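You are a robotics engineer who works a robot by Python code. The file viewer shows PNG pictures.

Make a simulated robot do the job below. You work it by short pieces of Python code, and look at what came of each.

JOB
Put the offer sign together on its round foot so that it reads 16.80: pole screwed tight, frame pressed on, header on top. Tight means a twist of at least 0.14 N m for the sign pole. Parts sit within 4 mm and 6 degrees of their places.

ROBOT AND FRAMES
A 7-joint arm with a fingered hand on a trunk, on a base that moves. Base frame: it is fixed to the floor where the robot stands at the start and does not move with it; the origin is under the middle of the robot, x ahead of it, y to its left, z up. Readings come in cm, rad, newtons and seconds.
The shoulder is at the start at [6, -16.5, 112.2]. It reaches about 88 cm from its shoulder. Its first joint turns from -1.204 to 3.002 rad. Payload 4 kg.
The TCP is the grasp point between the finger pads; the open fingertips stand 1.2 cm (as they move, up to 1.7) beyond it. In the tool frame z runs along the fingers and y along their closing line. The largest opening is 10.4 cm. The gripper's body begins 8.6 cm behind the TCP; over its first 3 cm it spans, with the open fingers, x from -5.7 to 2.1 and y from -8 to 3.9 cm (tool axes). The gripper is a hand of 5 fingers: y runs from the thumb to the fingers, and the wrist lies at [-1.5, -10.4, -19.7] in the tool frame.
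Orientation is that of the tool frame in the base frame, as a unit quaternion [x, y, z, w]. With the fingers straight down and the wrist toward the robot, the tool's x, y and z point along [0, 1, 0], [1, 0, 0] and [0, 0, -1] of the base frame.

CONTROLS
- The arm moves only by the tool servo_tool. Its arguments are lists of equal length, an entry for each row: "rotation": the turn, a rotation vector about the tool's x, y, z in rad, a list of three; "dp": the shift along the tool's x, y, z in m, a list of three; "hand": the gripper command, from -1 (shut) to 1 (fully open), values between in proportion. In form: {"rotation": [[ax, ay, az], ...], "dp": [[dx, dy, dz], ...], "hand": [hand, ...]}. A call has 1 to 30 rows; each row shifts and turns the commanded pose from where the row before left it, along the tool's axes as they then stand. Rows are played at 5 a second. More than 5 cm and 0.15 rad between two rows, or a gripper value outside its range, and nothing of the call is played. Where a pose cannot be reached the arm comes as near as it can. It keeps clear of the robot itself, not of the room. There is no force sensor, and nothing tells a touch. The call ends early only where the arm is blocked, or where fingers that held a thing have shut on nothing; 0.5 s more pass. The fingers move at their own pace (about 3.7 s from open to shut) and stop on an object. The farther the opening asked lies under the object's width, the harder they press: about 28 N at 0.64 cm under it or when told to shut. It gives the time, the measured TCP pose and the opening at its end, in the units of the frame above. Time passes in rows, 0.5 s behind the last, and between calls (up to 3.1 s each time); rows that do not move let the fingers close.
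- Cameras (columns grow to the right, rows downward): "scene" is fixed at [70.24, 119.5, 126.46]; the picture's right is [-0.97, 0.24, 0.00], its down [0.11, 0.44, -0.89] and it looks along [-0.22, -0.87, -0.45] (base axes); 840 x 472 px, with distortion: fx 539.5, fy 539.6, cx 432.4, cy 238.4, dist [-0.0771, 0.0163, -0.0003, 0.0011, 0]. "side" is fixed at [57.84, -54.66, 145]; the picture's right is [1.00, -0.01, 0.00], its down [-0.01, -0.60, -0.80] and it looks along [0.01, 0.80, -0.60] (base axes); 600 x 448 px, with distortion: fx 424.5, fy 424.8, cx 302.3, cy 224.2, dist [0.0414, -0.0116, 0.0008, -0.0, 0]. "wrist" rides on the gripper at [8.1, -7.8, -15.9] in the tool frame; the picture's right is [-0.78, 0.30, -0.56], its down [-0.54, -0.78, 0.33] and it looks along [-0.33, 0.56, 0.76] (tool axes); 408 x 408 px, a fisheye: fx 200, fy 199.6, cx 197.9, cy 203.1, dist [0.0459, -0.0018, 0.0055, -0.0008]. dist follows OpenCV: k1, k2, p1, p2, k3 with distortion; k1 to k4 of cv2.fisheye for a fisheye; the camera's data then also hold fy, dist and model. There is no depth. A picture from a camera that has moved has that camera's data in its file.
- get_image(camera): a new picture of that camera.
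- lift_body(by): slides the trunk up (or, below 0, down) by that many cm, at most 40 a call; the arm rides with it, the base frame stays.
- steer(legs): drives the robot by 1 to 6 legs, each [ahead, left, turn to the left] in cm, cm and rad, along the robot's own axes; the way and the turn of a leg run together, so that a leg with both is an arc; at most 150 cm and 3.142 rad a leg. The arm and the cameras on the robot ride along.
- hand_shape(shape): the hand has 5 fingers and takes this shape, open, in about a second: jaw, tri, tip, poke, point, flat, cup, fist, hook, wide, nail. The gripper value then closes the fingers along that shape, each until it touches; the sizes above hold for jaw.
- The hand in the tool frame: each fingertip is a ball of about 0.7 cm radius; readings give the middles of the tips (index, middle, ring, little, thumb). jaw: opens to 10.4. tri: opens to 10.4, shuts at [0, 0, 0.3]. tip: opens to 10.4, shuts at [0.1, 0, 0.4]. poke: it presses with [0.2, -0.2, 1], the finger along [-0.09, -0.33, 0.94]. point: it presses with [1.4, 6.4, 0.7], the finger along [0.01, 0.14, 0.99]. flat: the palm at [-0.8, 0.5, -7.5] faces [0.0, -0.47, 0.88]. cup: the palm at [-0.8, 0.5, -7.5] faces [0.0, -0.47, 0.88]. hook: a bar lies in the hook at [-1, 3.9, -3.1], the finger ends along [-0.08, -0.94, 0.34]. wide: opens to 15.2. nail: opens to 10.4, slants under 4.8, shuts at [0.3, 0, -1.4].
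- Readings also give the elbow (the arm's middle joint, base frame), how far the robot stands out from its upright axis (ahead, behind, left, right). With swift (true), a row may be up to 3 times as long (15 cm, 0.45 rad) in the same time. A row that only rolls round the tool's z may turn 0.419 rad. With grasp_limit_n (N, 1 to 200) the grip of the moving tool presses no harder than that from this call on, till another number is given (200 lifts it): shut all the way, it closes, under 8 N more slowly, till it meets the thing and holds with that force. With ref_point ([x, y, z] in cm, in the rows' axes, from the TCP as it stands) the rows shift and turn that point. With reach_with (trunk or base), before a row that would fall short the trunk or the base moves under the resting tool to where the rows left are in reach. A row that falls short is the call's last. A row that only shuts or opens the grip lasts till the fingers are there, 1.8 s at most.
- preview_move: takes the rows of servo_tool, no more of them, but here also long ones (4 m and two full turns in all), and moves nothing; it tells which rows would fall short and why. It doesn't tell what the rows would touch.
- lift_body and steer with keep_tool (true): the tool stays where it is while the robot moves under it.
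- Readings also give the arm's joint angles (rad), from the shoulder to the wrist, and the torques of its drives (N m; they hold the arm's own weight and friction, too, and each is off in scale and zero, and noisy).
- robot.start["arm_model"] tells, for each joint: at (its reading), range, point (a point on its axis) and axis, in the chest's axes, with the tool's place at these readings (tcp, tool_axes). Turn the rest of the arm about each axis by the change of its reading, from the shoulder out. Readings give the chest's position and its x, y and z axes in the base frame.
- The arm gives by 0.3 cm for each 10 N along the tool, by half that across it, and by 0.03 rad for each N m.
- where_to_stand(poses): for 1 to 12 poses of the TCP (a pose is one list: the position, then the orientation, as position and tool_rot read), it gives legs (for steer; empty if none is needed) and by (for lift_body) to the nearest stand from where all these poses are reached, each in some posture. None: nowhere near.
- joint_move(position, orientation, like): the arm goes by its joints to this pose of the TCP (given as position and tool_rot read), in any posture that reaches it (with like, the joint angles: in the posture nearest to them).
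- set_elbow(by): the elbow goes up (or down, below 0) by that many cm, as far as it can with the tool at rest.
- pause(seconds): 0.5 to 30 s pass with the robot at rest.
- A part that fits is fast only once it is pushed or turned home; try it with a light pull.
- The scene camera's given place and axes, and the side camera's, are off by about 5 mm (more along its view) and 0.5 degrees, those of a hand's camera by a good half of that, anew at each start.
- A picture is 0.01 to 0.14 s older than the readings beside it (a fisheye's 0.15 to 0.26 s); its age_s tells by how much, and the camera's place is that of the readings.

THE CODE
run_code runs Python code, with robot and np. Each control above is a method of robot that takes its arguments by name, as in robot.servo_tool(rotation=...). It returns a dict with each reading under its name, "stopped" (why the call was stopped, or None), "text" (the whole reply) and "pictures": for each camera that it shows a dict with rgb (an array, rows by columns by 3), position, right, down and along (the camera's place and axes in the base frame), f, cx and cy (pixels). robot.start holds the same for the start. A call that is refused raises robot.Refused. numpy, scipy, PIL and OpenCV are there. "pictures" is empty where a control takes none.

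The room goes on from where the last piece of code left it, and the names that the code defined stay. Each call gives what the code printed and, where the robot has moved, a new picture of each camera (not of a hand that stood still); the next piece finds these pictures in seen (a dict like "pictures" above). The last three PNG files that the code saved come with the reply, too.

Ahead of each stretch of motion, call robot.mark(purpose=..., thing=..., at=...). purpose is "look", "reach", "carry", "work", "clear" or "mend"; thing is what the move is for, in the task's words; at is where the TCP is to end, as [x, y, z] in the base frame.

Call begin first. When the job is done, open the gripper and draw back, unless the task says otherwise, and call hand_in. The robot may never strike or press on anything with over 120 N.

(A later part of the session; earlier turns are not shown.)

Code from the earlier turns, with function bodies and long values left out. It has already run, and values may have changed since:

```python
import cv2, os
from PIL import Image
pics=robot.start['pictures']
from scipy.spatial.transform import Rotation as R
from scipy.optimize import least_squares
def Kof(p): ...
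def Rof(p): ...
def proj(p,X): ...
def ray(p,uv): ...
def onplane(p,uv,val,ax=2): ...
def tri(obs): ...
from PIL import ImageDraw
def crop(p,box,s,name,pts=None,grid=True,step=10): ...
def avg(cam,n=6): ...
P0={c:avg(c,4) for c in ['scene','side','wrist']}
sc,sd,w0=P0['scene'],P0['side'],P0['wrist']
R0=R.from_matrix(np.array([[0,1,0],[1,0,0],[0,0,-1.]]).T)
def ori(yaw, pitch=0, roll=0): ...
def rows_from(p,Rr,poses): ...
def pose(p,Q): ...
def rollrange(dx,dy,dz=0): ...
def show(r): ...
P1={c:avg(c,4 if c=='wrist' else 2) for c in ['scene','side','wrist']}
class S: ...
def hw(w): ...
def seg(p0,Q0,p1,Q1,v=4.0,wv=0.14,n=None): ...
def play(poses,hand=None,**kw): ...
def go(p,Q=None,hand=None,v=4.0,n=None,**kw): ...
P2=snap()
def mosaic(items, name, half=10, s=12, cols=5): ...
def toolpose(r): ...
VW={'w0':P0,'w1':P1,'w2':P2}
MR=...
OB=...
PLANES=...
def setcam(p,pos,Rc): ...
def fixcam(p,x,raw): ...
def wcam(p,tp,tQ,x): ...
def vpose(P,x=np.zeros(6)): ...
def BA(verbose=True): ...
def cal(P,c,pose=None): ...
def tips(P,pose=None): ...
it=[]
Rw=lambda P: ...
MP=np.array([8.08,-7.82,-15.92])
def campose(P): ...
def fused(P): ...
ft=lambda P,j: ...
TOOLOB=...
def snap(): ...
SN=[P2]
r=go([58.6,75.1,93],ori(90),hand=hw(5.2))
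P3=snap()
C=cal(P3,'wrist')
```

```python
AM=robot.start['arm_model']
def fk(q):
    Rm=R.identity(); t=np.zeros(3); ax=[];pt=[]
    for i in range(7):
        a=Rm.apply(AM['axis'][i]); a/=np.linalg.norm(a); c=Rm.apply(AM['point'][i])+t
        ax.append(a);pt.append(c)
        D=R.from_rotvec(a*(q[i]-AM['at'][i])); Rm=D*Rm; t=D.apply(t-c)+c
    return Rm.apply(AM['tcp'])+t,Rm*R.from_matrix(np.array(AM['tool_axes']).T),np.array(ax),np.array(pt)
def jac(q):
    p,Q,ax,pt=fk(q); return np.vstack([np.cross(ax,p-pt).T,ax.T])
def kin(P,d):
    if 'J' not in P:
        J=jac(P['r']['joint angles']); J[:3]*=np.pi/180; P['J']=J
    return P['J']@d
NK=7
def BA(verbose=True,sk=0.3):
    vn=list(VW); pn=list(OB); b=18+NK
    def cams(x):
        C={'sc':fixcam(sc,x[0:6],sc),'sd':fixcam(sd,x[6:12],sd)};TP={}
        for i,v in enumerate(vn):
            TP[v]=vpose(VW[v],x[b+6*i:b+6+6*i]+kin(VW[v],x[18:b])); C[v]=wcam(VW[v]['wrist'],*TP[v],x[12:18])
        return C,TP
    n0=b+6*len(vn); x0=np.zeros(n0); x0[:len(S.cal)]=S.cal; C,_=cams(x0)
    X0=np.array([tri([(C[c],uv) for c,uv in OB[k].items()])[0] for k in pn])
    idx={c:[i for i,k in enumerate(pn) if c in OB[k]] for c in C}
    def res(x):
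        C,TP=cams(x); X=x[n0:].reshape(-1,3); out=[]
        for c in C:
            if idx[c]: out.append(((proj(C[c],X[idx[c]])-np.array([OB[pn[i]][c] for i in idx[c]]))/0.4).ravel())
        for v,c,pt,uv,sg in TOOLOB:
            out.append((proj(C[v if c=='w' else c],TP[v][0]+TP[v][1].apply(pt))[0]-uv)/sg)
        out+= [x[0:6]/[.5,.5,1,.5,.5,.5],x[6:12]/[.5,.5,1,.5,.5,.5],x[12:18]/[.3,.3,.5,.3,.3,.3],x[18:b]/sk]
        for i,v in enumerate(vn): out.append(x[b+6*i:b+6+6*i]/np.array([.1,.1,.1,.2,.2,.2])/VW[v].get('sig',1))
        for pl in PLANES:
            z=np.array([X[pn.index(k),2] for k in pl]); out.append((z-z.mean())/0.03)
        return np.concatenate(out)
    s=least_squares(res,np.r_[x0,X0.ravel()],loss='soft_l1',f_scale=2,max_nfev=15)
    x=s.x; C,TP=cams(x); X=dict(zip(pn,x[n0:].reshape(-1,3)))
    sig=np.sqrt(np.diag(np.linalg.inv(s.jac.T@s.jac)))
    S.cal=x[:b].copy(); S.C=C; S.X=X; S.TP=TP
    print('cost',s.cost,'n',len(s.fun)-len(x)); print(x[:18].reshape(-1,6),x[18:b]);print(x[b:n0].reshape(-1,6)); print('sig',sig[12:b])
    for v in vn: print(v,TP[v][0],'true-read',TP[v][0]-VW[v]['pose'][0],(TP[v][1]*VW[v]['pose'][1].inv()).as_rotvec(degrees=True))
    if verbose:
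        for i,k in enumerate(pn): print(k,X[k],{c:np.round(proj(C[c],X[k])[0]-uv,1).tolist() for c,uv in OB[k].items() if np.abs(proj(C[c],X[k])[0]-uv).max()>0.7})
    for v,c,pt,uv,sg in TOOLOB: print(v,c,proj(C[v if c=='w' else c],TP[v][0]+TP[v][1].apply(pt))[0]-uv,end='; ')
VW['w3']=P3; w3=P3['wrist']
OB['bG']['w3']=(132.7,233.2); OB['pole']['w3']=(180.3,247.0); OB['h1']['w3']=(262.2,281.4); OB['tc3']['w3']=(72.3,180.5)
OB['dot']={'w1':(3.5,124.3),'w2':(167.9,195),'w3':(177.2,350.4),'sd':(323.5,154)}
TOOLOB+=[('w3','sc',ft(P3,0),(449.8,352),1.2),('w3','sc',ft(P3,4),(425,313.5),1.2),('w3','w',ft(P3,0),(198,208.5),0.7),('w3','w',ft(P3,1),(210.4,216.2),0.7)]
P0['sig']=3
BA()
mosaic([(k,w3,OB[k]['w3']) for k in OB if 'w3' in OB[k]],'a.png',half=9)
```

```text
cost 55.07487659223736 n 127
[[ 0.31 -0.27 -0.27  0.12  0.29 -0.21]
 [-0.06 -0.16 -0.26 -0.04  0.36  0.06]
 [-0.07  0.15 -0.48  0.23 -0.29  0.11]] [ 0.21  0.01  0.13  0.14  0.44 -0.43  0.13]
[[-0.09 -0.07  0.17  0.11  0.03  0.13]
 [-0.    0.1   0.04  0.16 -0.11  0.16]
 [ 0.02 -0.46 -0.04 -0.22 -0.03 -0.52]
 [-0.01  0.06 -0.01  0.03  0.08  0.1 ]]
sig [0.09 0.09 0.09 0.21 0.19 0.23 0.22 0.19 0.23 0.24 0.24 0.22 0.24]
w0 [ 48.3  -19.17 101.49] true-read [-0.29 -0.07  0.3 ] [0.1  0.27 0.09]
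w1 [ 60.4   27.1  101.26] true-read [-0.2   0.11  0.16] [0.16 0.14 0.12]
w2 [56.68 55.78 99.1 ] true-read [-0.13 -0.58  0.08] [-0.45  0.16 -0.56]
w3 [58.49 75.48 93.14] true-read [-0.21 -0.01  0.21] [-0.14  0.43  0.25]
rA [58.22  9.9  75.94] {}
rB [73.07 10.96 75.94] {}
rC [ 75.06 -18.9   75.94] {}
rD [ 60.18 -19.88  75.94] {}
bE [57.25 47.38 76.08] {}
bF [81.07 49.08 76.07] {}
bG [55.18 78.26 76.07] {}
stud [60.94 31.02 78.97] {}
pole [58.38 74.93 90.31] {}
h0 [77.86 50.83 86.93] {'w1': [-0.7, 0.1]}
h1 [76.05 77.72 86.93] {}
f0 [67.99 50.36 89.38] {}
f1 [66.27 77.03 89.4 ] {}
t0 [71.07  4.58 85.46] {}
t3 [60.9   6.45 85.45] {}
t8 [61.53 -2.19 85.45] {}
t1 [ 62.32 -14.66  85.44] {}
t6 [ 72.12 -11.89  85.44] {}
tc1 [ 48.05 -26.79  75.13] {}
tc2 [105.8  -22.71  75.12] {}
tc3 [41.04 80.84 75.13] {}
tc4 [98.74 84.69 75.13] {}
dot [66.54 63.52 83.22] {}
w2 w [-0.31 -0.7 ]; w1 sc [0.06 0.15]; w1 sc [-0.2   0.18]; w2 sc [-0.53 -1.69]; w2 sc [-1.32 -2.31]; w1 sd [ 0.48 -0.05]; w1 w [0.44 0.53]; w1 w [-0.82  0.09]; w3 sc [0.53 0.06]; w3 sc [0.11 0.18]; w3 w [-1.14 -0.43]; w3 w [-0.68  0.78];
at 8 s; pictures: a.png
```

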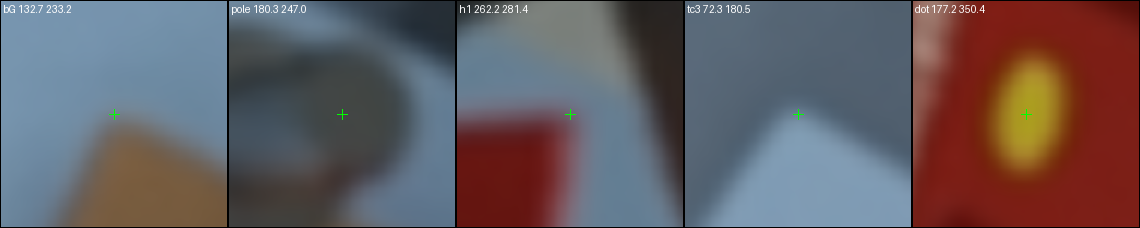

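```python
def shift(a,b,box):
    g=lambda p:p['rgb'][box[1]:box[3],box[0]:box[2]].astype(np.float32).mean(2)
    M=np.eye(2,3,dtype=np.float32)
    cc,M=cv2.findTransformECC(g(a),g(b),M,cv2.MOTION_TRANSLATION,(3,100,1e-6),None,3); return M[:,2]
box=(60,170,170,330)
print('seen',shift(w3,seen['wrist'],box))
for i in range(4):
    g=robot.get_image(camera='wrist'); n=g['pictures']['wrist']; print(shift(w3,n,box),n['position'],n['age_s'],[k for k in g if k!='pictures'])
print(w3['position'])
n=robot.get_image(camera='scene')['pictures']['scene']; print(shift(P3['scene'],n,(380,190,460,330)))
```

```text
seen [0.01 0.  ]
[-0. -0.] [ 50.61  67.76 108.92] 0.225 ['stopped', 'text', 'taken']
[-0.  0.] [ 50.61  67.76 108.92] 0.225 ['stopped', 'text', 'taken']
[-0.01 -0.  ] [ 50.61  67.76 108.92] 0.225 ['stopped', 'text', 'taken']
[-0.   -0.01] [ 50.61  67.76 108.92] 0.225 ['stopped', 'text', 'taken']
[ 50.61  67.76 108.92]
[-0.  0.]
at 8 s; pictures: none, as the robot has not moved
```

```python
def smooth(wps,v=4.2,wv=0.135,blend=2,tail=2,nmin=2,start=None):
    # wps: list of (pos,rot); piecewise line, box-filtered for eased ends and round corners
    p0,Q0=start or (S.p,S.R); pts=[(p0,Q0)]
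    for w in wps:
        pts+=seg(pts[-1][0],pts[-1][1],w[0],w[1] if w[1] is not None else pts[-1][1],w[2] if len(w)>2 else v,wv)
    Pp=np.array([p for p,_ in pts]); Qq=np.array([q.as_quat() for _,q in pts])
    for i in range(1,len(Qq)):
        if Qq[i]@Qq[i-1]<0: Qq[i]*=-1
    A=np.c_[Pp,Qq]; k=blend
    A=np.vstack([A[:1]]*k+[A]+[A[-1:]]*k)
    F=np.array([A[i:i+k+1].mean(0) for i in range(1,len(A)-k)])
    out=[(f[:3],R.from_quat(f[3:])) for f in F]
    return out+[out[-1]]*tail
def mv(wps,hand=None,v=4.2,blend=2,tail=1,**kw): return play(smooth(wps,v=v,blend=blend,tail=tail),hand,**kw)
r=mv([(S.p+[-0.1,-0.6,-7.0],None)],v=2.5,tail=2)
P4=snap()
C=cal(P4,'wrist')
crop(C,(100,170,300,400),5,'a.png',pts=np.array(list(S.X.values())))
crop(cal(P4,'scene'),(380,330,480,460),7,'b.png',pts=tips(P4))
```

```text
t 9.9 pos [58.55, 74.77, 85.8] ypr [89.77  0.23 -0.12] w 5.25 stop None
  q [1.393, -0.049, -1.534, 1.311, 1.534, -0.941, -0.255] tau [16.68, -1.84, 9.83, 1.26, 0.3, 0.41, -0.08]
  cmd [58.5 74.5 86. ] err [ 0.05  0.27 -0.2 ] rot err deg [-0.23 -0.11 -0.23]
  fused [58.54 74.76 85.9 ] -cmd [ 0.04  0.26 -0.1 ] [-0.25 -0.07 -0.13]
at 10 s; pictures: scene, wrist, side, a.png, b.png
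```

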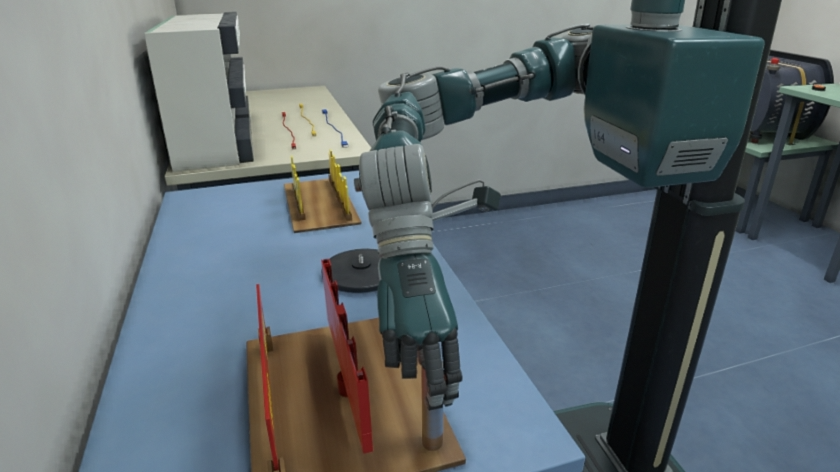

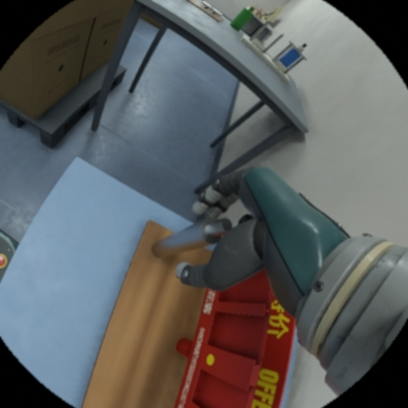

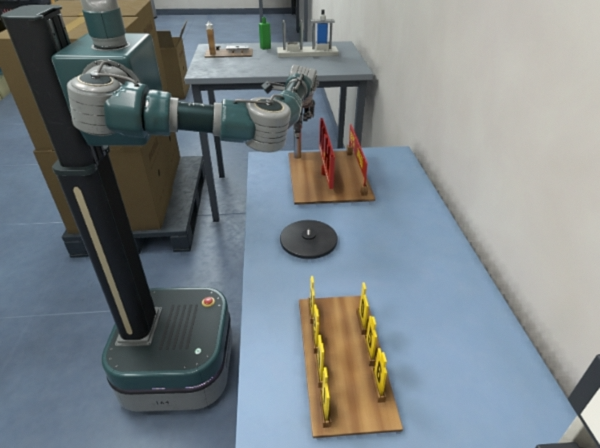

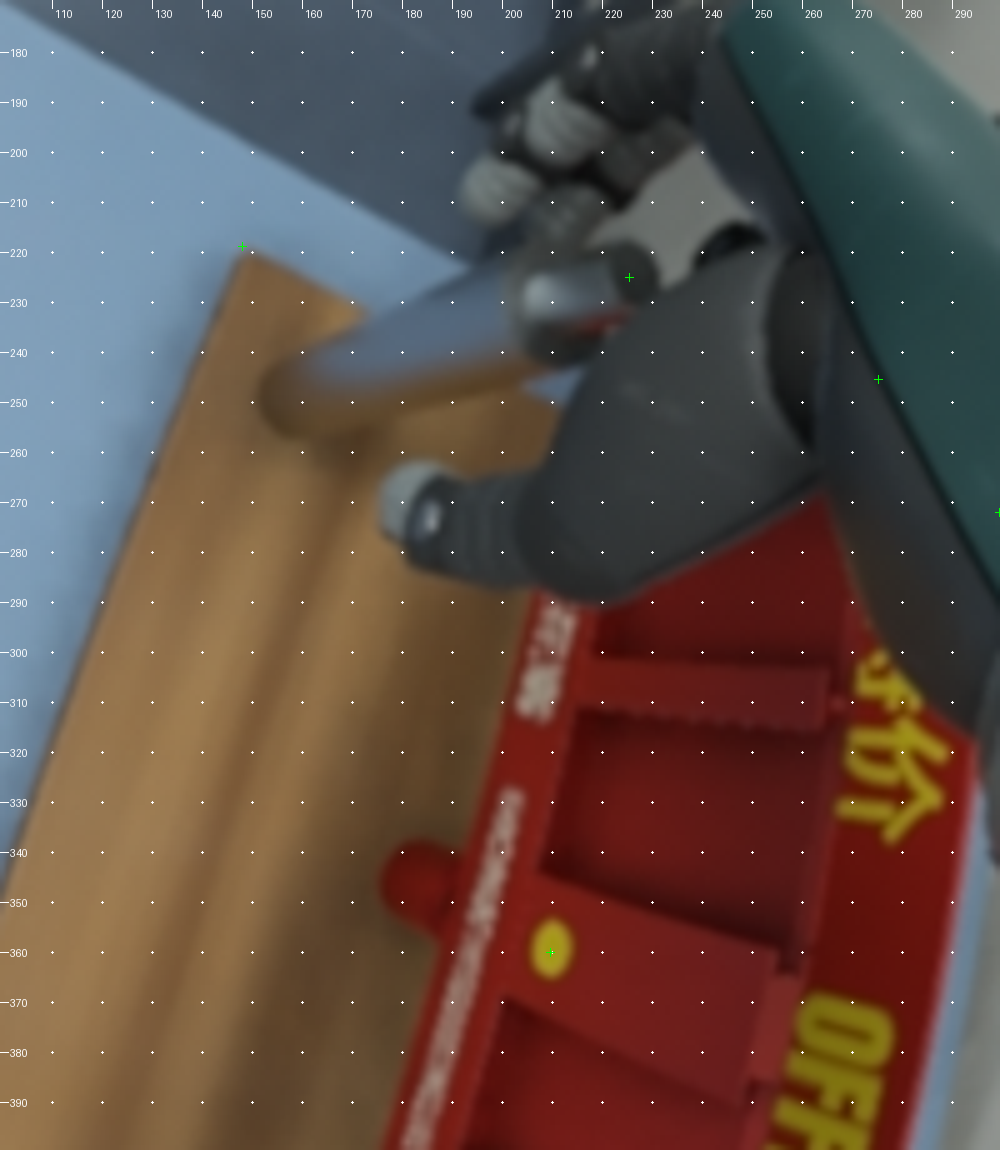

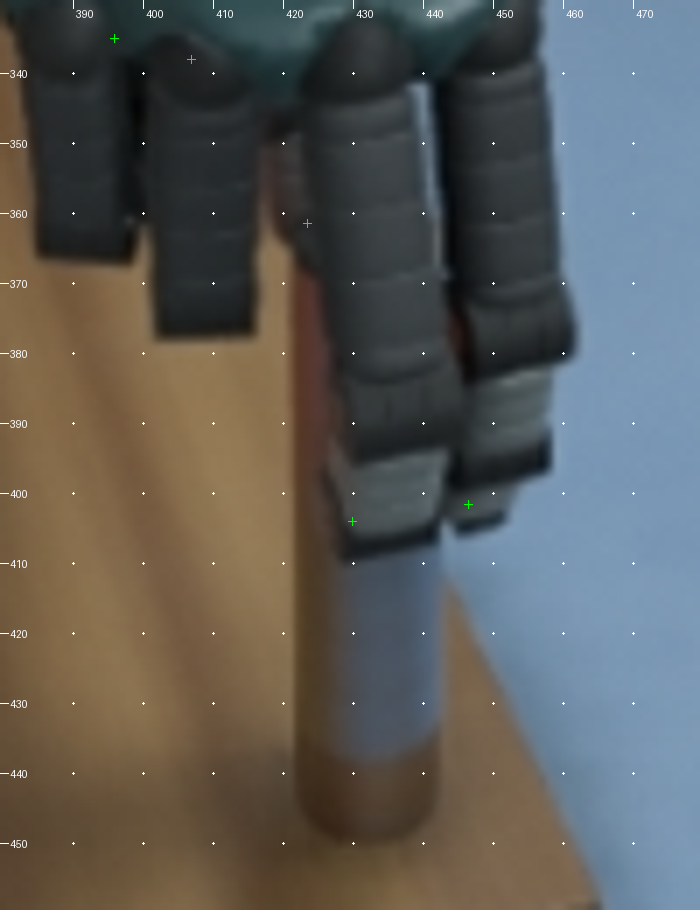

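```python
VW['w4']=P4; w4=P4['wrist']
OB['bG']['w4']=(148.7,218.5); OB['pole']['w4']=(225.8,224.8); OB['dot']['w4']=(209.8,359.2); OB['tc3']['w4']=(77.2,156.2)
P2['sig']=5;P3['sig']=3;P1['sig']=1.5
TOOLOB=[t for t in TOOLOB if not(t[0] in('w2','w3') and t[1]=='sc')]
TOOLOB+=[('w4','sc',ft(P4,0),(446.8,399.5),1.5),('w4','sc',ft(P4,4),(424.7,360),1.5)]
BA(verbose=False,sk=0.15)
print({k:S.X[k] for k in ('pole','stud','bG','bE','tc3','f0','f1','dot')})
p,Q=S.TP['w4']; print('pole in tool',Q.inv().apply(S.X['pole']-p), S.X['pole']-p)
mosaic([(k,w4,OB[k]['w4']) for k in OB if 'w4' in OB[k]],'a.png',half=10,s=10)
# pole sizes
C=S.C['sc']; y=S.X['pole'][1]
def atdist(C,uv,X):
    d=ray(C,uv); n=np.array([X[0]-C['position'][0],X[1]-C['position'][1],0]); n/=np.linalg.norm(n)
    return C['position']+d*((X-C['position'])@n)/(d@n)
for uv in [(421.2,363.5),(443.5,363.5),(425.5,349),(438.6,349),(421.5,442),(442.2,442)]: print(atdist(C,uv,S.X['pole']))
for uv in [(358.3,254.3),(362.3,254.3),(360.6,262.5),(351.3,263),(370.3,262.3),(351.3,265),(400.8,266.3),(400.8,270.5)]: print(atdist(C,uv,S.X['stud']))
```

```text
cost 24.91001215668982 n 131
[[ 0.31 -0.01 -0.22  0.13  0.24 -0.2 ]
 [ 0.07 -0.02 -0.14 -0.05  0.35  0.  ]
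 [-0.11  0.18 -0.52  0.28 -0.38  0.05]] [-0.02  0.01 -0.01  0.03  0.06 -0.01 -0.01]
[[-0.07 -0.1   0.13  0.05  0.14 -0.01]
 [-0.06  0.13 -0.02  0.07 -0.13  0.04]
 [ 0.11 -0.7   0.03 -0.26  0.25 -0.58]
 [-0.02  0.12  0.02 -0.15  0.44  0.22]
 [ 0.02 -0.02 -0.01  0.01  0.03  0.05]]
sig [0.09 0.09 0.1  0.21 0.22 0.2  0.13 0.13 0.13 0.14 0.14 0.13 0.14]
w0 [ 48.48 -19.19 101.29] true-read [-0.11 -0.09  0.1 ] [0.04 0.22 0.03]
w1 [ 60.5   27.13 101.04] true-read [-0.1   0.14 -0.05] [ 0.07 -0.06  0.09]
w2 [56.88 55.66 99.02] true-read [ 0.07 -0.71 -0.  ] [-0.29  0.31 -0.53]
w3 [58.64 75.6  92.93] true-read [-0.06  0.11 -0.  ] [-0.15  0.51  0.26]
w4 [58.52 74.74 85.87] true-read [-0.03 -0.02 -0.03] [0.01 0.11 0.08]
w2 w [ 0.29 -0.78]; w1 sc [ 0.04 -0.12]; w1 sc [-0.21  0.12]; w1 sd [0.49 0.04]; w1 w [1.03 0.47]; w1 w [-0.27  0.04]; w3 w [-0.54 -0.54]; w3 w [-0.11  0.68]; w4 sc [ 0.41 -0.16]; w4 sc [-0.64 -0.54]; {'pole': array([58.48, 75.01, 90.1 ]), 'stud': array([61.05, 31.06, 78.76]), 'bG': array([55.23, 78.34, 75.84]), 'bE': array([57.35, 47.39, 75.85]), 'tc3': array([41.11, 80.9 , 74.89]), 'f0': array([68.09, 50.45, 89.16]), 'f1': array([66.35, 77.1 , 89.18]), 'dot': array([66.63, 63.55, 83.02])}
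pole in tool [ 0.04  0.25 -4.23] [-0.03  0.27  4.23]
[59.61 74.72 88.03]
[57.26 75.32 88.05]
[59.16 74.83 90.02]
[57.8  75.18 90.03]
[59.65 74.71 75.95]
[57.24 75.33 75.97]
[61.42 31.02 78.85]
[60.69 31.1  78.79]
[61.1  31.06 77.08]
[62.82 30.88 77.1 ]
[59.29 31.24 76.98]
[62.85 30.88 76.67]
[53.59 31.81 75.67]
[53.61 31.81 74.75]
at 10 s; pictures: a.png
```

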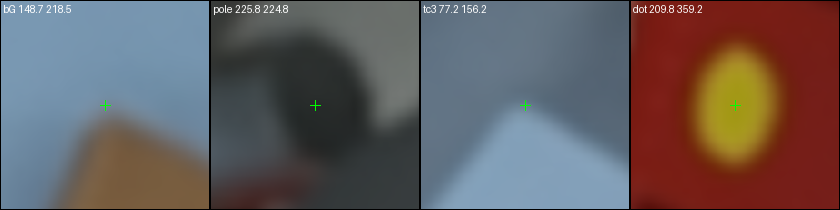

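```python
r=play([(S.p+[-0.03,0.1,0],S.R)]*3,hand=-1,grasp_limit_n=22)
print(r['fingertips'])
P5=snap()
crop(cal(P5,'wrist'),(130,180,270,300),7,'a.png',pts=np.array([S.X['pole']]))
```

```text
t 11.0 pos [58.48, 74.84, 85.89] ypr [89.77  0.23 -0.12] w 2.71 stop None
  q [1.393, -0.049, -1.534, 1.312, 1.534, -0.941, -0.251] tau [16.69, -1.94, 9.88, 1.28, 0.28, 0.45, -0.02]
  cmd [58.47 74.6  86.  ] err [ 0.01  0.24 -0.11] rot err deg [-0.23 -0.11 -0.23]
[[0.98, 1.88, 0.33], [-0.88, 2.02, 0.43], [-2.42, -0.72, -5.63], [-3.58, -0.81, -6.17], [-0.01, -2.4, 0.28]]
  fused [58.53 74.86 85.92] -cmd [ 0.06  0.26 -0.08] [-0.16 -0.07 -0.16]
at 11 s; pictures: scene, wrist, side, a.png
```

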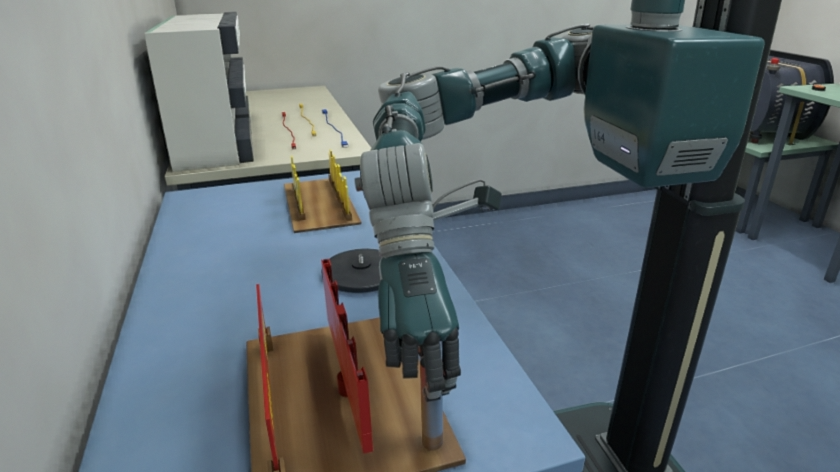

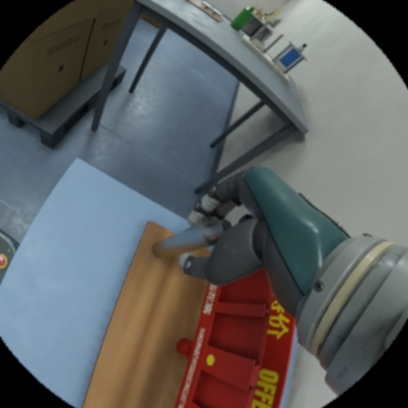

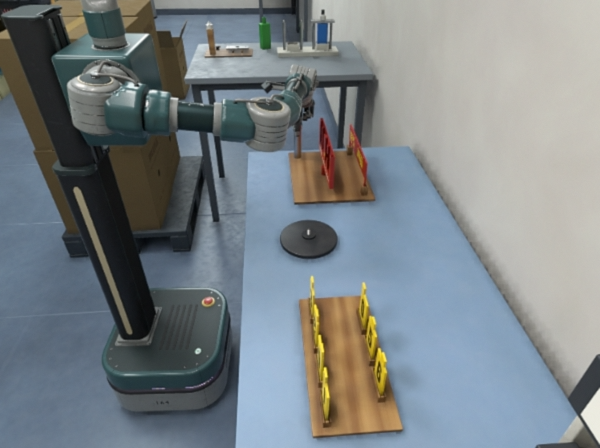

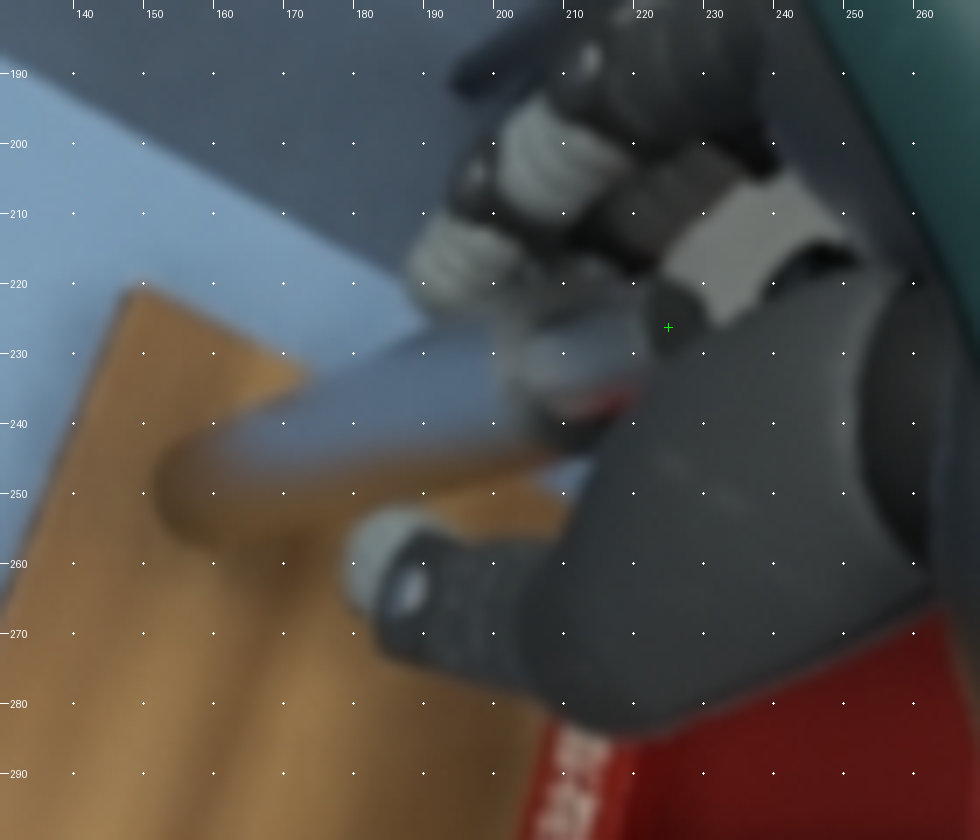

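```python
r=play([(S.p,S.R)],hand=-1)
print(r['fingertips'])
P5=snap()
crop(cal(P5,'wrist'),(130,180,270,300),7,'a.png',pts=np.array([S.X['pole']]))
```

```text
t 11.8 pos [58.47, 74.86, 85.84] ypr [89.89  0.23 -0.11] w 1.63 stop None
  q [1.393, -0.049, -1.534, 1.312, 1.532, -0.941, -0.251] tau [16.71, -1.2, 10.16, 1.31, 0.21, 0.52, -0.03]
  cmd [58.47 74.6  86.  ] err [ 0.    0.26 -0.16] rot err deg [-0.23 -0.11 -0.11]
[[0.73, 1.31, 0.35], [-0.84, 1.48, 0.46], [-2.49, -0.67, -5.86], [-3.51, -0.77, -6.48], [-0.05, -1.84, 0.27]]
  fused [58.52 74.88 85.87] -cmd [ 0.05  0.28 -0.13] [-0.16 -0.06 -0.09]
at 12 s; pictures: scene, wrist, side, a.png
```

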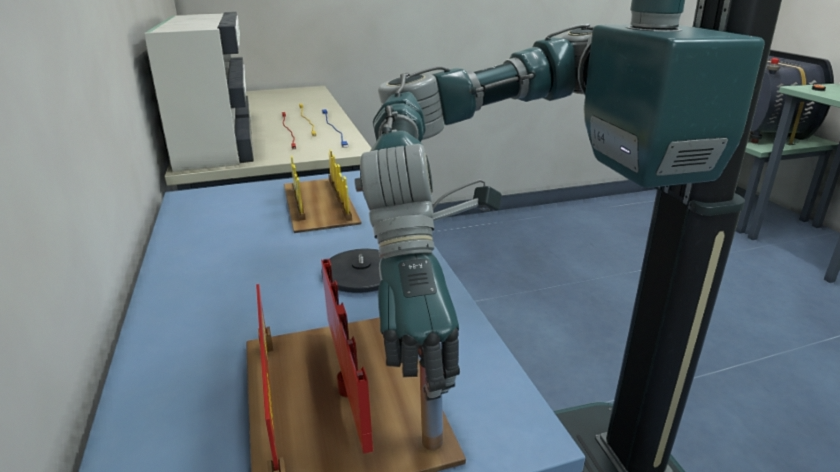

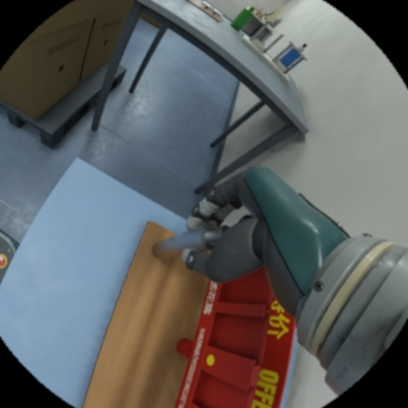

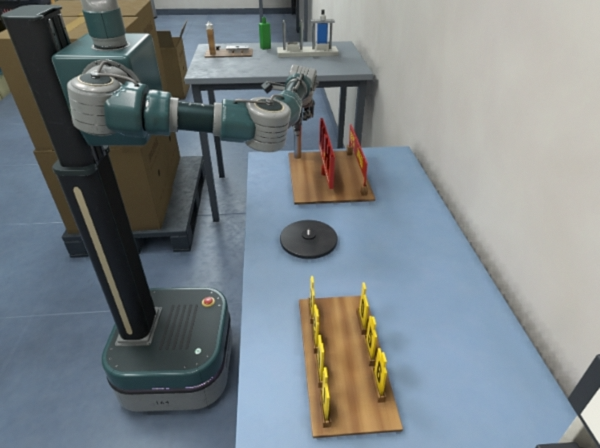

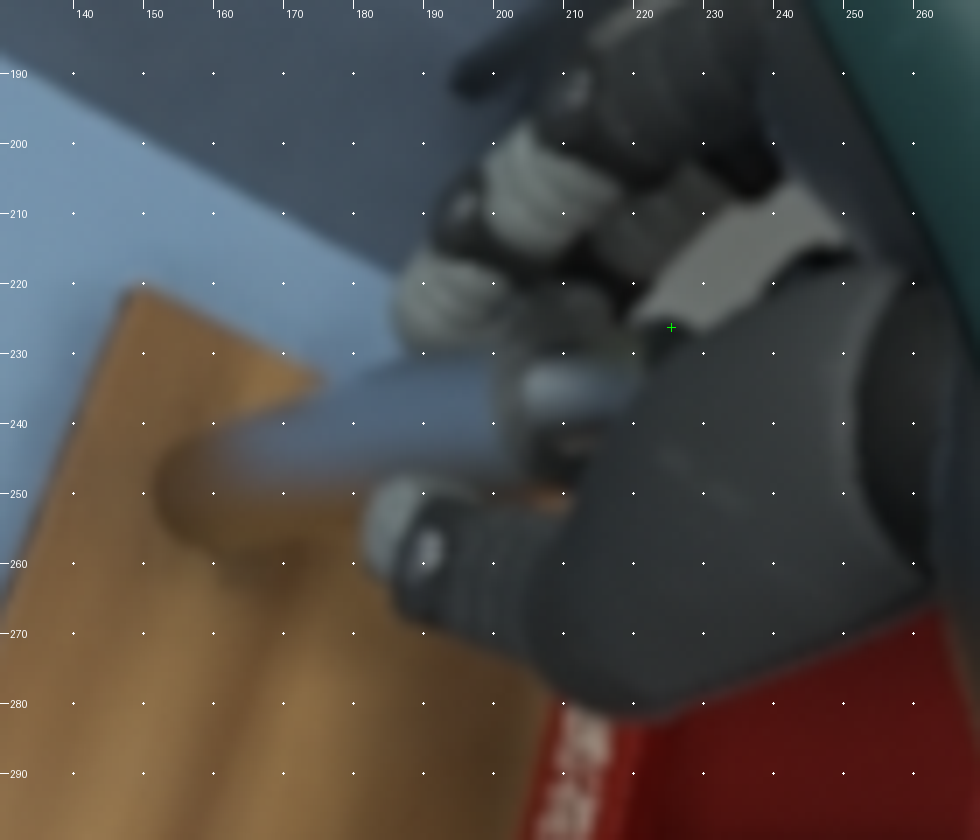

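```python
robot.mark(purpose='carry',thing='sign pole',at=[61.05,31.06,88.5])
p=S.p.copy()
r=mv([(p+[0,-0.1,3.0],None,1.2),(p+[0,-0.2,6.0],None,2.0),([61.0,33,92],None),([61.0,30.8,90.2],None,2)],tail=2)
print(r['fingertips'])
P6=snap()
crop(cal(P6,'wrist'),(100,200,240,320),7,'a.png',pts=np.array([S.X['stud']]))
crop(cal(P6,'scene'),(320,175,400,280),9,'b.png',pts=np.array([S.X['stud']]))
crop(cal(P6,'side'),(275,170,345,260),10,'c.png',pts=np.array([S.X['stud']]))
```

```text
t 16.9 pos [60.96, 31.31, 90.39] ypr [89.77  0.23 -0.12] w 1.37 stop None
  q [1.323, 1.03, -1.3, 1.768, 1.95, -1.23, -0.915] tau [14.54, 1.79, 10.68, 1.38, 0.84, 0.33, 0.0]
  cmd [61.  30.8 90.2] err [-0.04  0.51  0.19] rot err deg [-0.23 -0.11 -0.23]
[[0.84, 1.2, 0.45], [-0.84, 1.48, 0.46], [-2.47, -0.33, -6.61], [-3.68, -0.59, -7.01], [-0.09, -1.66, 0.26]]
  fused [60.97 31.32 90.45] -cmd [-0.03  0.52  0.25] [-0.16 -0.06 -0.15]
at 17 s; pictures: scene, wrist, side, a.png, b.png, c.png
```

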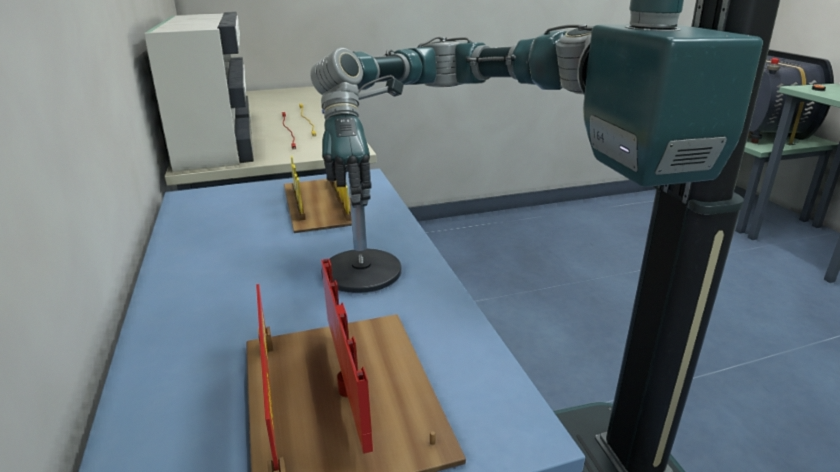

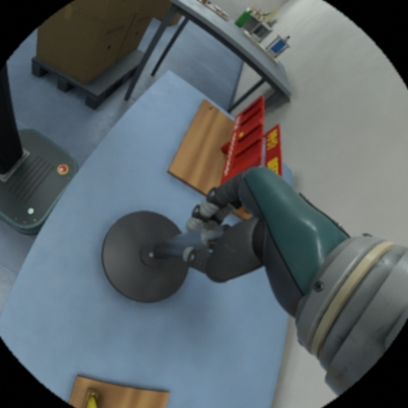

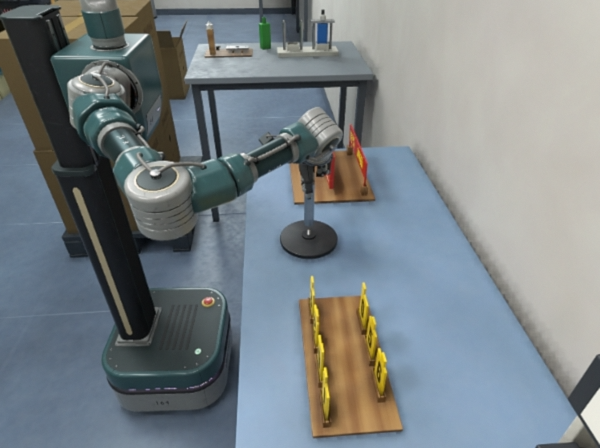

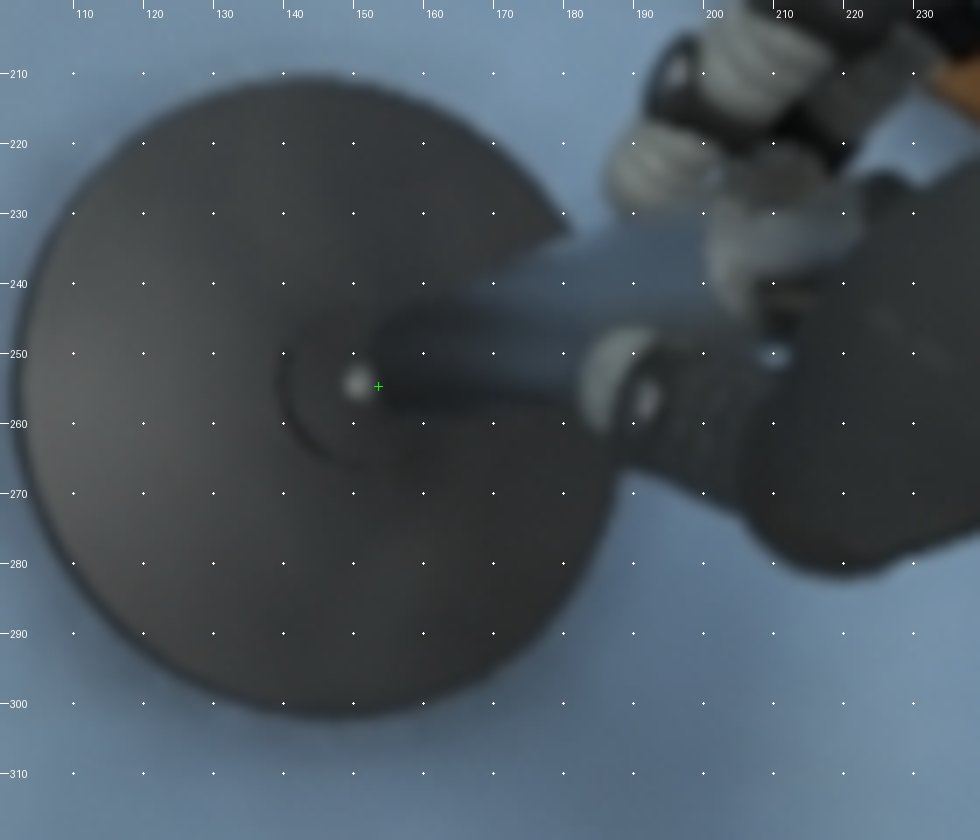

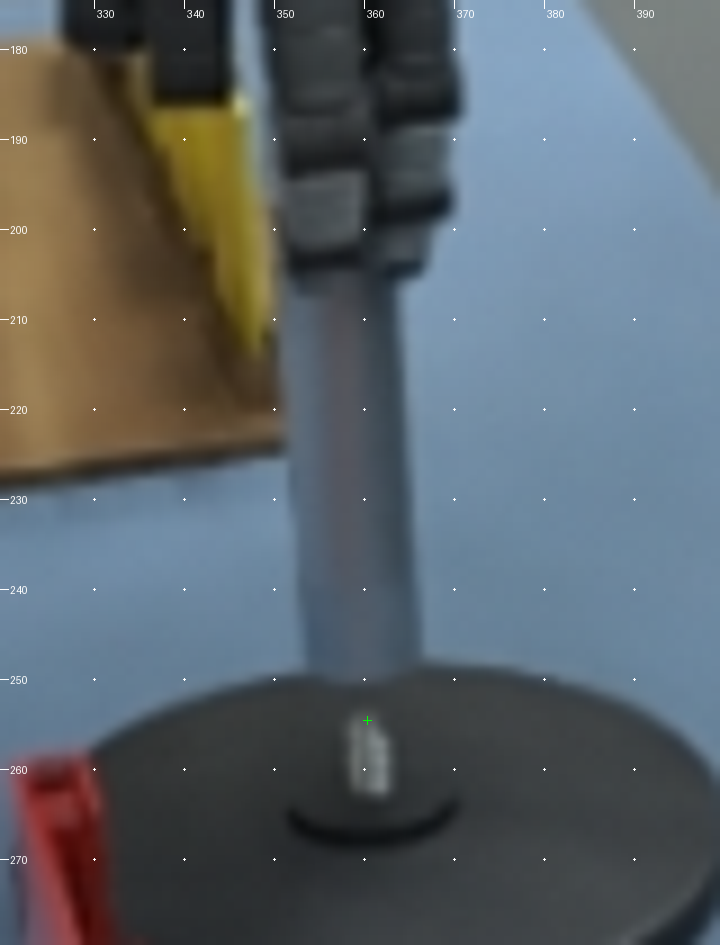

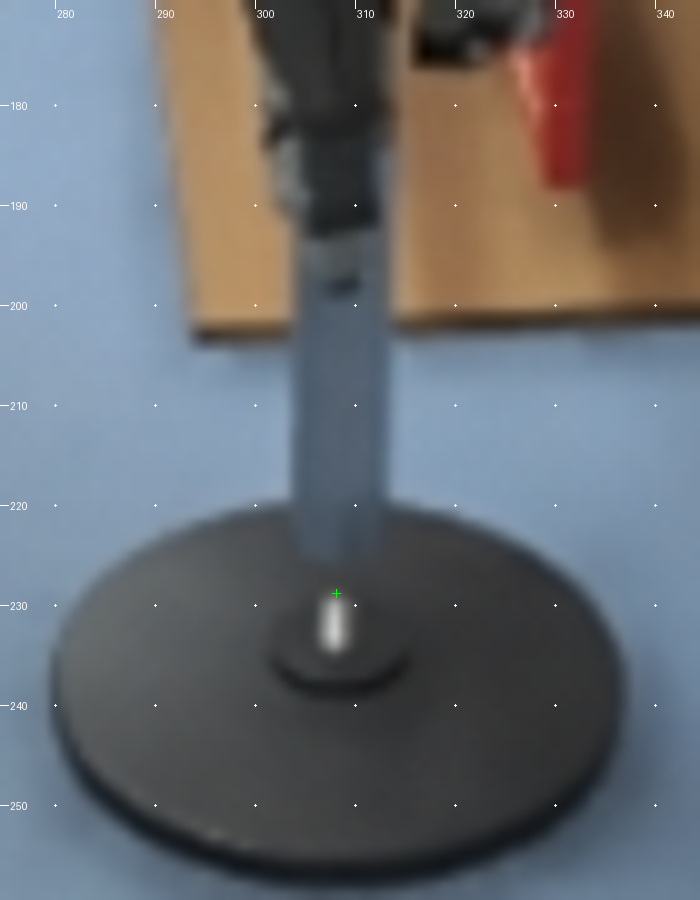

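```python
from scipy.ndimage import map_coordinates
def sample(img,uv):
    return np.stack([map_coordinates(img[...,c],[uv[...,1],uv[...,0]],order=1,mode='nearest') for c in range(img.shape[2])],-1)
def findedges(C,X,Tn,rng=2.5,thr=3,img=None):
    uv=proj(C,X); t=proj(C,X+0.02*Tn)-uv; t/=np.linalg.norm(t,axis=1)[:,None]; n=np.c_[t[:,1],-t[:,0]]
    s=np.arange(-rng,rng+.01,0.1); img=C['rgb'].astype(float) if img is None else img
    def pr(o): return sum(sample(img,uv[:,None]+n[:,None]*(s+o)[None,:,None]+t[:,None]*k) for k in(-.8,0,.8))/3
    g=np.linalg.norm(pr(.6)+pr(1.0)-pr(-.6)-pr(-1.0),axis=2)/3.2
    i=g.argmax(1); ok=(i>1)&(i<len(s)-2)&(g.max(1)>thr)
    w=np.clip(g-0.8*g.max(1)[:,None],0,None)*(np.abs(s[None]-s[i][:,None])<1.5); so=(w*s).sum(1)/np.maximum(w.sum(1),1e-9)
    return uv+n*so[:,None],n,ok
def efit(model,x0,cams,prior=None,iters=3,rng=2.5,thr=3,quiet=False):
    x=np.array(x0,float)
    for it in range(iters):
        E=[findedges(C,*model(x,C,i),rng=rng if it<iters-1 else min(rng,2),thr=thr) for i,C in enumerate(cams)]
        def res(x):
            o=[(((proj(C,model(x,C,i)[0])-E[i][0])*E[i][1]).sum(1))[E[i][2]]/0.3 for i,C in enumerate(cams)]
            if prior is not None: o.append((x-x0)/np.array(prior)*2)
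            return np.concatenate(o)
        s=least_squares(res,x,loss='cauchy',f_scale=1.5); x=s.x
    if not quiet: print('fit',x,'sig',2*np.sqrt(np.diag(np.linalg.pinv(s.jac.T@s.jac))),'n',[int(e[2].sum()) for e in E],'med',round(np.median(np.abs(s.fun))*.3,2))
    S.E=E
    return x
def overlay(C,box,s,name,X=None,E=None,gain=1,gamma=1):
    a=255*(np.clip(C['rgb']*gain,0,255)/255)**gamma
    im=Image.fromarray(a.astype(np.uint8)).crop(box); im=im.resize((int(im.width*s),int(im.height*s)),Image.BICUBIC); d=ImageDraw.Draw(im)
    f=lambda u,v:((u+.5-box[0])*s,(v+.5-box[1])*s)
    if X is not None:
        for u,v in proj(C,X): x,y=f(u,v); d.rectangle([x-.5,y-.5,x+.5,y+.5],fill=(0,255,0))
    if E is not None:
        for u,v in E[0][E[2]]: x,y=f(u,v); d.rectangle([x-.5,y-.5,x+.5,y+.5],fill=(255,255,255))
    if name: im.save(name)
    return im
def side_by(ims,name):
    o=Image.new('RGB',(sum(i.width for i in ims),max(i.height for i in ims))); x=0
    for i in ims: o.paste(i,(x,0)); x+=i.width
    o.save(name)
C6=cal(P6,'wrist')
mosaic([(k,C6,proj(C6,S.X[k])[0]) for k in('bE','bG','rA','rB','tc3','dot','f1','h1')],'a.png',half=8,cols=4)
def circ(c,r,a,ax=np.array([0,0,1.])):
    e1=np.cross([0,1.,0],ax);e1/=np.linalg.norm(e1);e2=np.cross(ax,e1)
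    return c+r*(np.outer(np.cos(a),e1)+np.outer(np.sin(a),e2)),-np.outer(np.sin(a),e1)+np.outer(np.cos(a),e2)
def cat(L): return np.vstack([l[0] for l in L]),np.vstack([l[1] for l in L])
def cylsil(b,ax,r,hs,C,sides=(1,-1)):
    v=C['position']-b; v=v-ax*(v@ax); d=np.linalg.norm(v); v/=d; u=np.cross(ax,v); c=r/d; sn=np.sqrt(1-c*c)
    return cat([(b+r*(c*v+sg*sn*u)+np.outer(hs,ax),np.tile(ax,(len(hs),1))) for sg in sides])
def az(C,c): v=C['position']-c; return np.arctan2(v[1],v[0])
def polem(x,C,i):
    b=x[:3]; ax=np.array([np.radians(x[3]),np.radians(x[4]),1]); ax/=np.linalg.norm(ax); a=az(C,b)
    if C['model']=='fisheye':
        return cat([cylsil(b,ax,x[5],np.linspace(0.5,7.5,15),C),circ(b,x[5],a+np.linspace(-1.2,1.2,9),ax),circ(b+12.1*ax,x[5],a+np.linspace(-.8,.8,7),ax)])
    return cat([cylsil(b,ax,x[5],np.linspace(0.8,7.8,18),C),circ(b,x[5],a+np.linspace(-.7,.7,6),ax)])
cams=[cal(P6,'scene'),cal(P6,'side'),C6]
xp=efit(polem,[61.05,31.4,80.4,0,-1,1.2],cams,thr=1.5)
side_by([overlay(C,b,s,None,polem(xp,C,i)[0],S.E[i],gamma=0.7) for i,(C,b,s) in enumerate(zip(cams,[(345,200,375,270),(295,195,320,245),(135,215,235,275)],[7,9,8]))],'b.png')
```

```text
fit [61.14 31.45 80.46  0.01 -1.23  1.2 ] sig [0.03 0.06 0.05 0.32 0.39 0.02] n [42, 42, 38] med 0.22
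at 17 s; pictures: a.png, b.png
```

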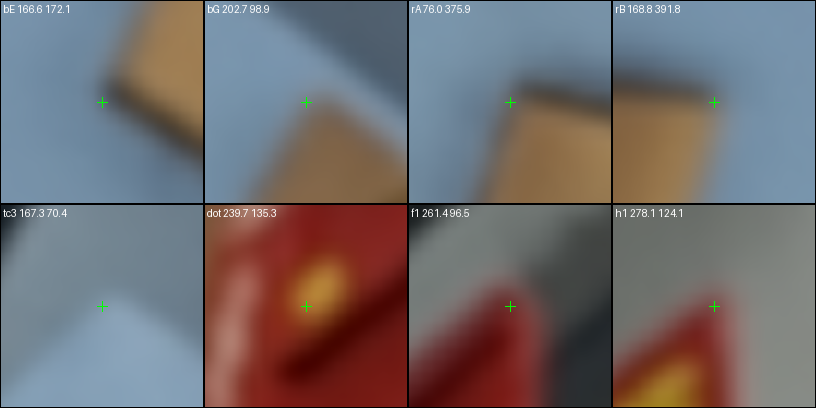

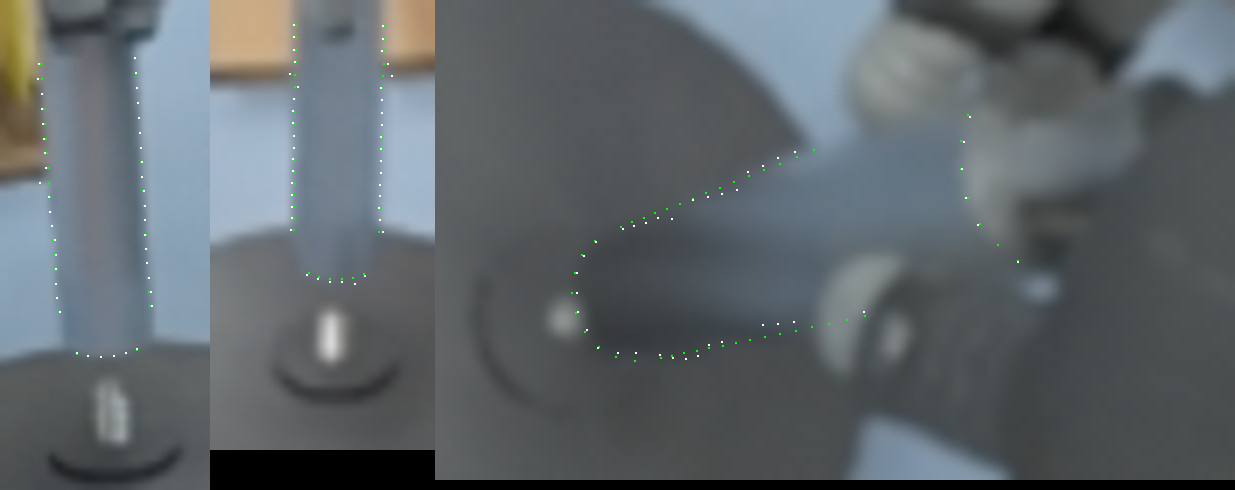

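```python
VW['w6']=P6
for k,uv in {'bE':(168.0,170.0),'bG':(203.7,97.9),'rA':(76.4,375.6),'rB':(169.5,391.6),'tc3':(168.0,69.3),'dot':(240.8,134.0),'h1':(279.0,122.4)}.items(): OB[k]['w6']=uv
BA(verbose=False,sk=0.1)
print({k:S.X[k] for k in ('stud','bE','rA','f0','f1','dot')})
def footm(x,C,i):
    c=np.array([x[0],x[1],x[2]]); a=az(C,c)
    A=np.linspace(-1.3,1.3,24)
    return cat([circ(c+[0,0,x[4]],x[3],a+np.pi+A),circ(c,x[3],a+A)])
cams=[S.C[k] for k in('sc','sd','w6','w1')]
xf=efit(footm,[61.05,31.06,74.9,7.5,1.0],cams)
for k in('sc','sd','w6','w1'): efit(lambda x,C,i:footm(np.r_[x[:2],xf[2],x[2],xf[4]],C,i),xf[[0,1,3]],[S.C[k]])
cams=[cal(P6,'scene'),cal(P6,'side'),S.C['w6']]
xp=efit(polem,xp,cams,thr=1.5)
p,Q=S.TP['w6']; ax=np.array([np.radians(xp[3]),np.radians(xp[4]),1]); print(Q.inv().apply(xp[:3]-p),Q.inv().apply(xp[:3]+9.6*ax-p))
```

```text
cost 30.523070005253945 n 145
[[ 0.32 -0.03 -0.07  0.17  0.23 -0.18]
 [ 0.04 -0.08  0.06 -0.01  0.36  0.  ]
 [-0.05  0.13 -0.48  0.15 -0.54  0.06]] [-0.02 -0.   -0.    0.01 -0.02  0.01  0.  ]
[[-0.1   0.02  0.15  0.02  0.03  0.06]
 [-0.1   0.22  0.06  0.   -0.18  0.09]
 [ 0.06 -0.62  0.07 -0.35  0.08 -0.56]
 [-0.04  0.13  0.07 -0.06  0.4   0.29]
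 [ 0.01 -0.    0.05  0.02  0.05  0.05]
 [ 0.02 -0.04 -0.08 -0.07  0.01 -0.03]]
sig [0.08 0.07 0.09 0.15 0.18 0.17 0.09 0.09 0.09 0.1  0.09 0.09 0.1 ]
w0 [ 48.48 -19.08 101.34] true-read [-0.1   0.03  0.15] [0.01 0.02 0.07]
w1 [ 60.5   27.22 101.14] true-read [-0.1   0.23  0.05] [-0.   -0.19  0.1 ]
w2 [56.87 55.75 99.09] true-read [ 0.06 -0.61  0.07] [-0.34  0.07 -0.56]
w3 [58.65 75.63 92.99] true-read [-0.04  0.14  0.06] [-0.06  0.39  0.29]
w4 [58.54 74.76 85.93] true-read [0.   0.   0.04] [0.03 0.05 0.06]
w6 [60.98 31.29 90.35] true-read [ 0.02 -0.04 -0.1 ] [-0.08  0.01 -0.03]
w2 w [ 0.29 -0.82]; w1 sc [-0.15 -0.28]; w1 sc [-0.2   0.08]; w1 sd [ 0.51 -0.03]; w1 w [1.07 0.39]; w1 w [-0.19 -0.04]; w3 w [-0.55 -0.56]; w3 w [-0.09  0.67]; w4 sc [0.27 0.57]; w4 sc [-0.83  0.03]; {'stud': array([61.04, 31.15, 78.9 ]), 'bE': array([57.35, 47.5 , 76.03]), 'rA': array([58.33, 10.  , 75.86]), 'f0': array([68.05, 50.5 , 89.28]), 'f1': array([66.33, 77.1 , 89.3 ]), 'dot': array([66.61, 63.6 , 83.15])}
fit [61.04 31.19 75.37  7.44  0.96] sig [0.02 0.02 0.04 0.02 0.06] n [45, 48, 43, 48] med 0.12
fit [61.07 31.19  7.46] sig [0.05 0.04 0.04] n [42] med 0.08
fit [61.09 31.18  7.42] sig [0.04 0.04 0.03] n [48] med 0.05
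fit [61.05 31.2   7.44] sig [0.03 0.03 0.02] n [43] med 0.13
fit [60.98 31.15  7.45] sig [0.03 0.04 0.02] n [48] med 0.12
fit [61.12 31.39 80.53 -0.13 -1.4   1.2 ] sig [0.03 0.05 0.05 0.27 0.36 0.02] n [42, 39, 37] med 0.18
[-0.12  0.15  9.82] [-0.11 -0.13  0.22]
at 17 s; pictures: none, as the robot has not moved
```

```python
def rot_to(a,b):
    a=np.array(a,float)/np.linalg.norm(a); b=np.array(b,float)/np.linalg.norm(b); c=np.cross(a,b); s=np.linalg.norm(c)
    return R.from_rotvec(c/max(s,1e-12)*np.arctan2(s,a@b))
def wrench(r,r0):
    J=jac(r['joint angles']); J[:3]/=100
    dt=np.array(r['joint torques'])-np.array(r0['joint torques']); sg=np.array([.6,.6,.4,.4,.15,.1,.05])
    A=np.vstack([J.T/sg[:,None],np.diag([1/30]*3+[1/.5]*3)])
    w=np.linalg.lstsq(A,np.r_[-dt/sg,np.zeros(6)],rcond=None)[0]; print('  ext F',w[:3],'M',w[3:],'dtau',dt); return w
D=rot_to(ax,[0,0,1]); tp=S.TP['w6'][0]
newt=np.array([61.05,31.19,xp[2]])+D.apply(tp-xp[:3])
pc=S.p+(newt-tp); Qc=D*S.R; print(newt-tp)
r0=S.r
r=mv([(pc+[0,0,-0.9],Qc,0.5),(pc+[0,0,-2.1],Qc,0.4)],blend=1,tail=2)
wrench(r,r0); print(r['fingertips'])
P7=snap()
def polepics(P,x=None):
    cams=[cal(P,'scene'),cal(P,'side'),cal(P,'wrist')]
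    side_by([overlay(C,b,s,None,polem(x,C,i)[0] if x is not None else None,None,gamma=0.7) for i,(C,b,s) in enumerate(zip(cams,[(342,200,378,272),(293,195,323,245),(135,215,235,275)],[7,10,7]))],'b.png')
xp7=efit(polem,[61.05,31.19,78.45,0,0,1.2],[cal(P7,c) for c in('scene','side','wrist')],thr=1.5)
polepics(P7,xp7)
```

```text
[-0.05  0.04 -0.  ]
t 18.7 pos [60.97, 31.14, 88.22] ypr [89.77  1.49 -0.  ] w 1.37 stop None
  q [1.292, 1.023, -1.316, 1.765, 1.909, -1.21, -0.922] tau [13.89, 2.81, 10.58, 1.42, 0.86, 0.32, -0.05]
  cmd [60.95 30.84 88.1 ] err [0.02 0.3  0.12] rot err deg [-0.09 -0.13 -0.23]
  ext F [1.32 1.44 0.66] M [-0.36  0.25  0.09] dtau [-0.65  1.02 -0.1   0.04  0.02 -0.01 -0.05]
[[0.97, 1.19, 0.41], [-0.84, 1.48, 0.46], [-2.47, -0.33, -6.61], [-3.68, -0.59, -7.01], [-0.05, -1.82, 0.23]]
  fused [60.9  31.1  88.24] -cmd [-0.06  0.26  0.14] [-0.11 -0.12 -0.15]
fit [61.06 30.92 78.31  0.14  0.01  1.2 ] sig [0.03 0.04 0.06 0.28 0.35 0.02] n [41, 38, 41] med 0.17
at 19 s; pictures: scene, wrist, side, b.png
```

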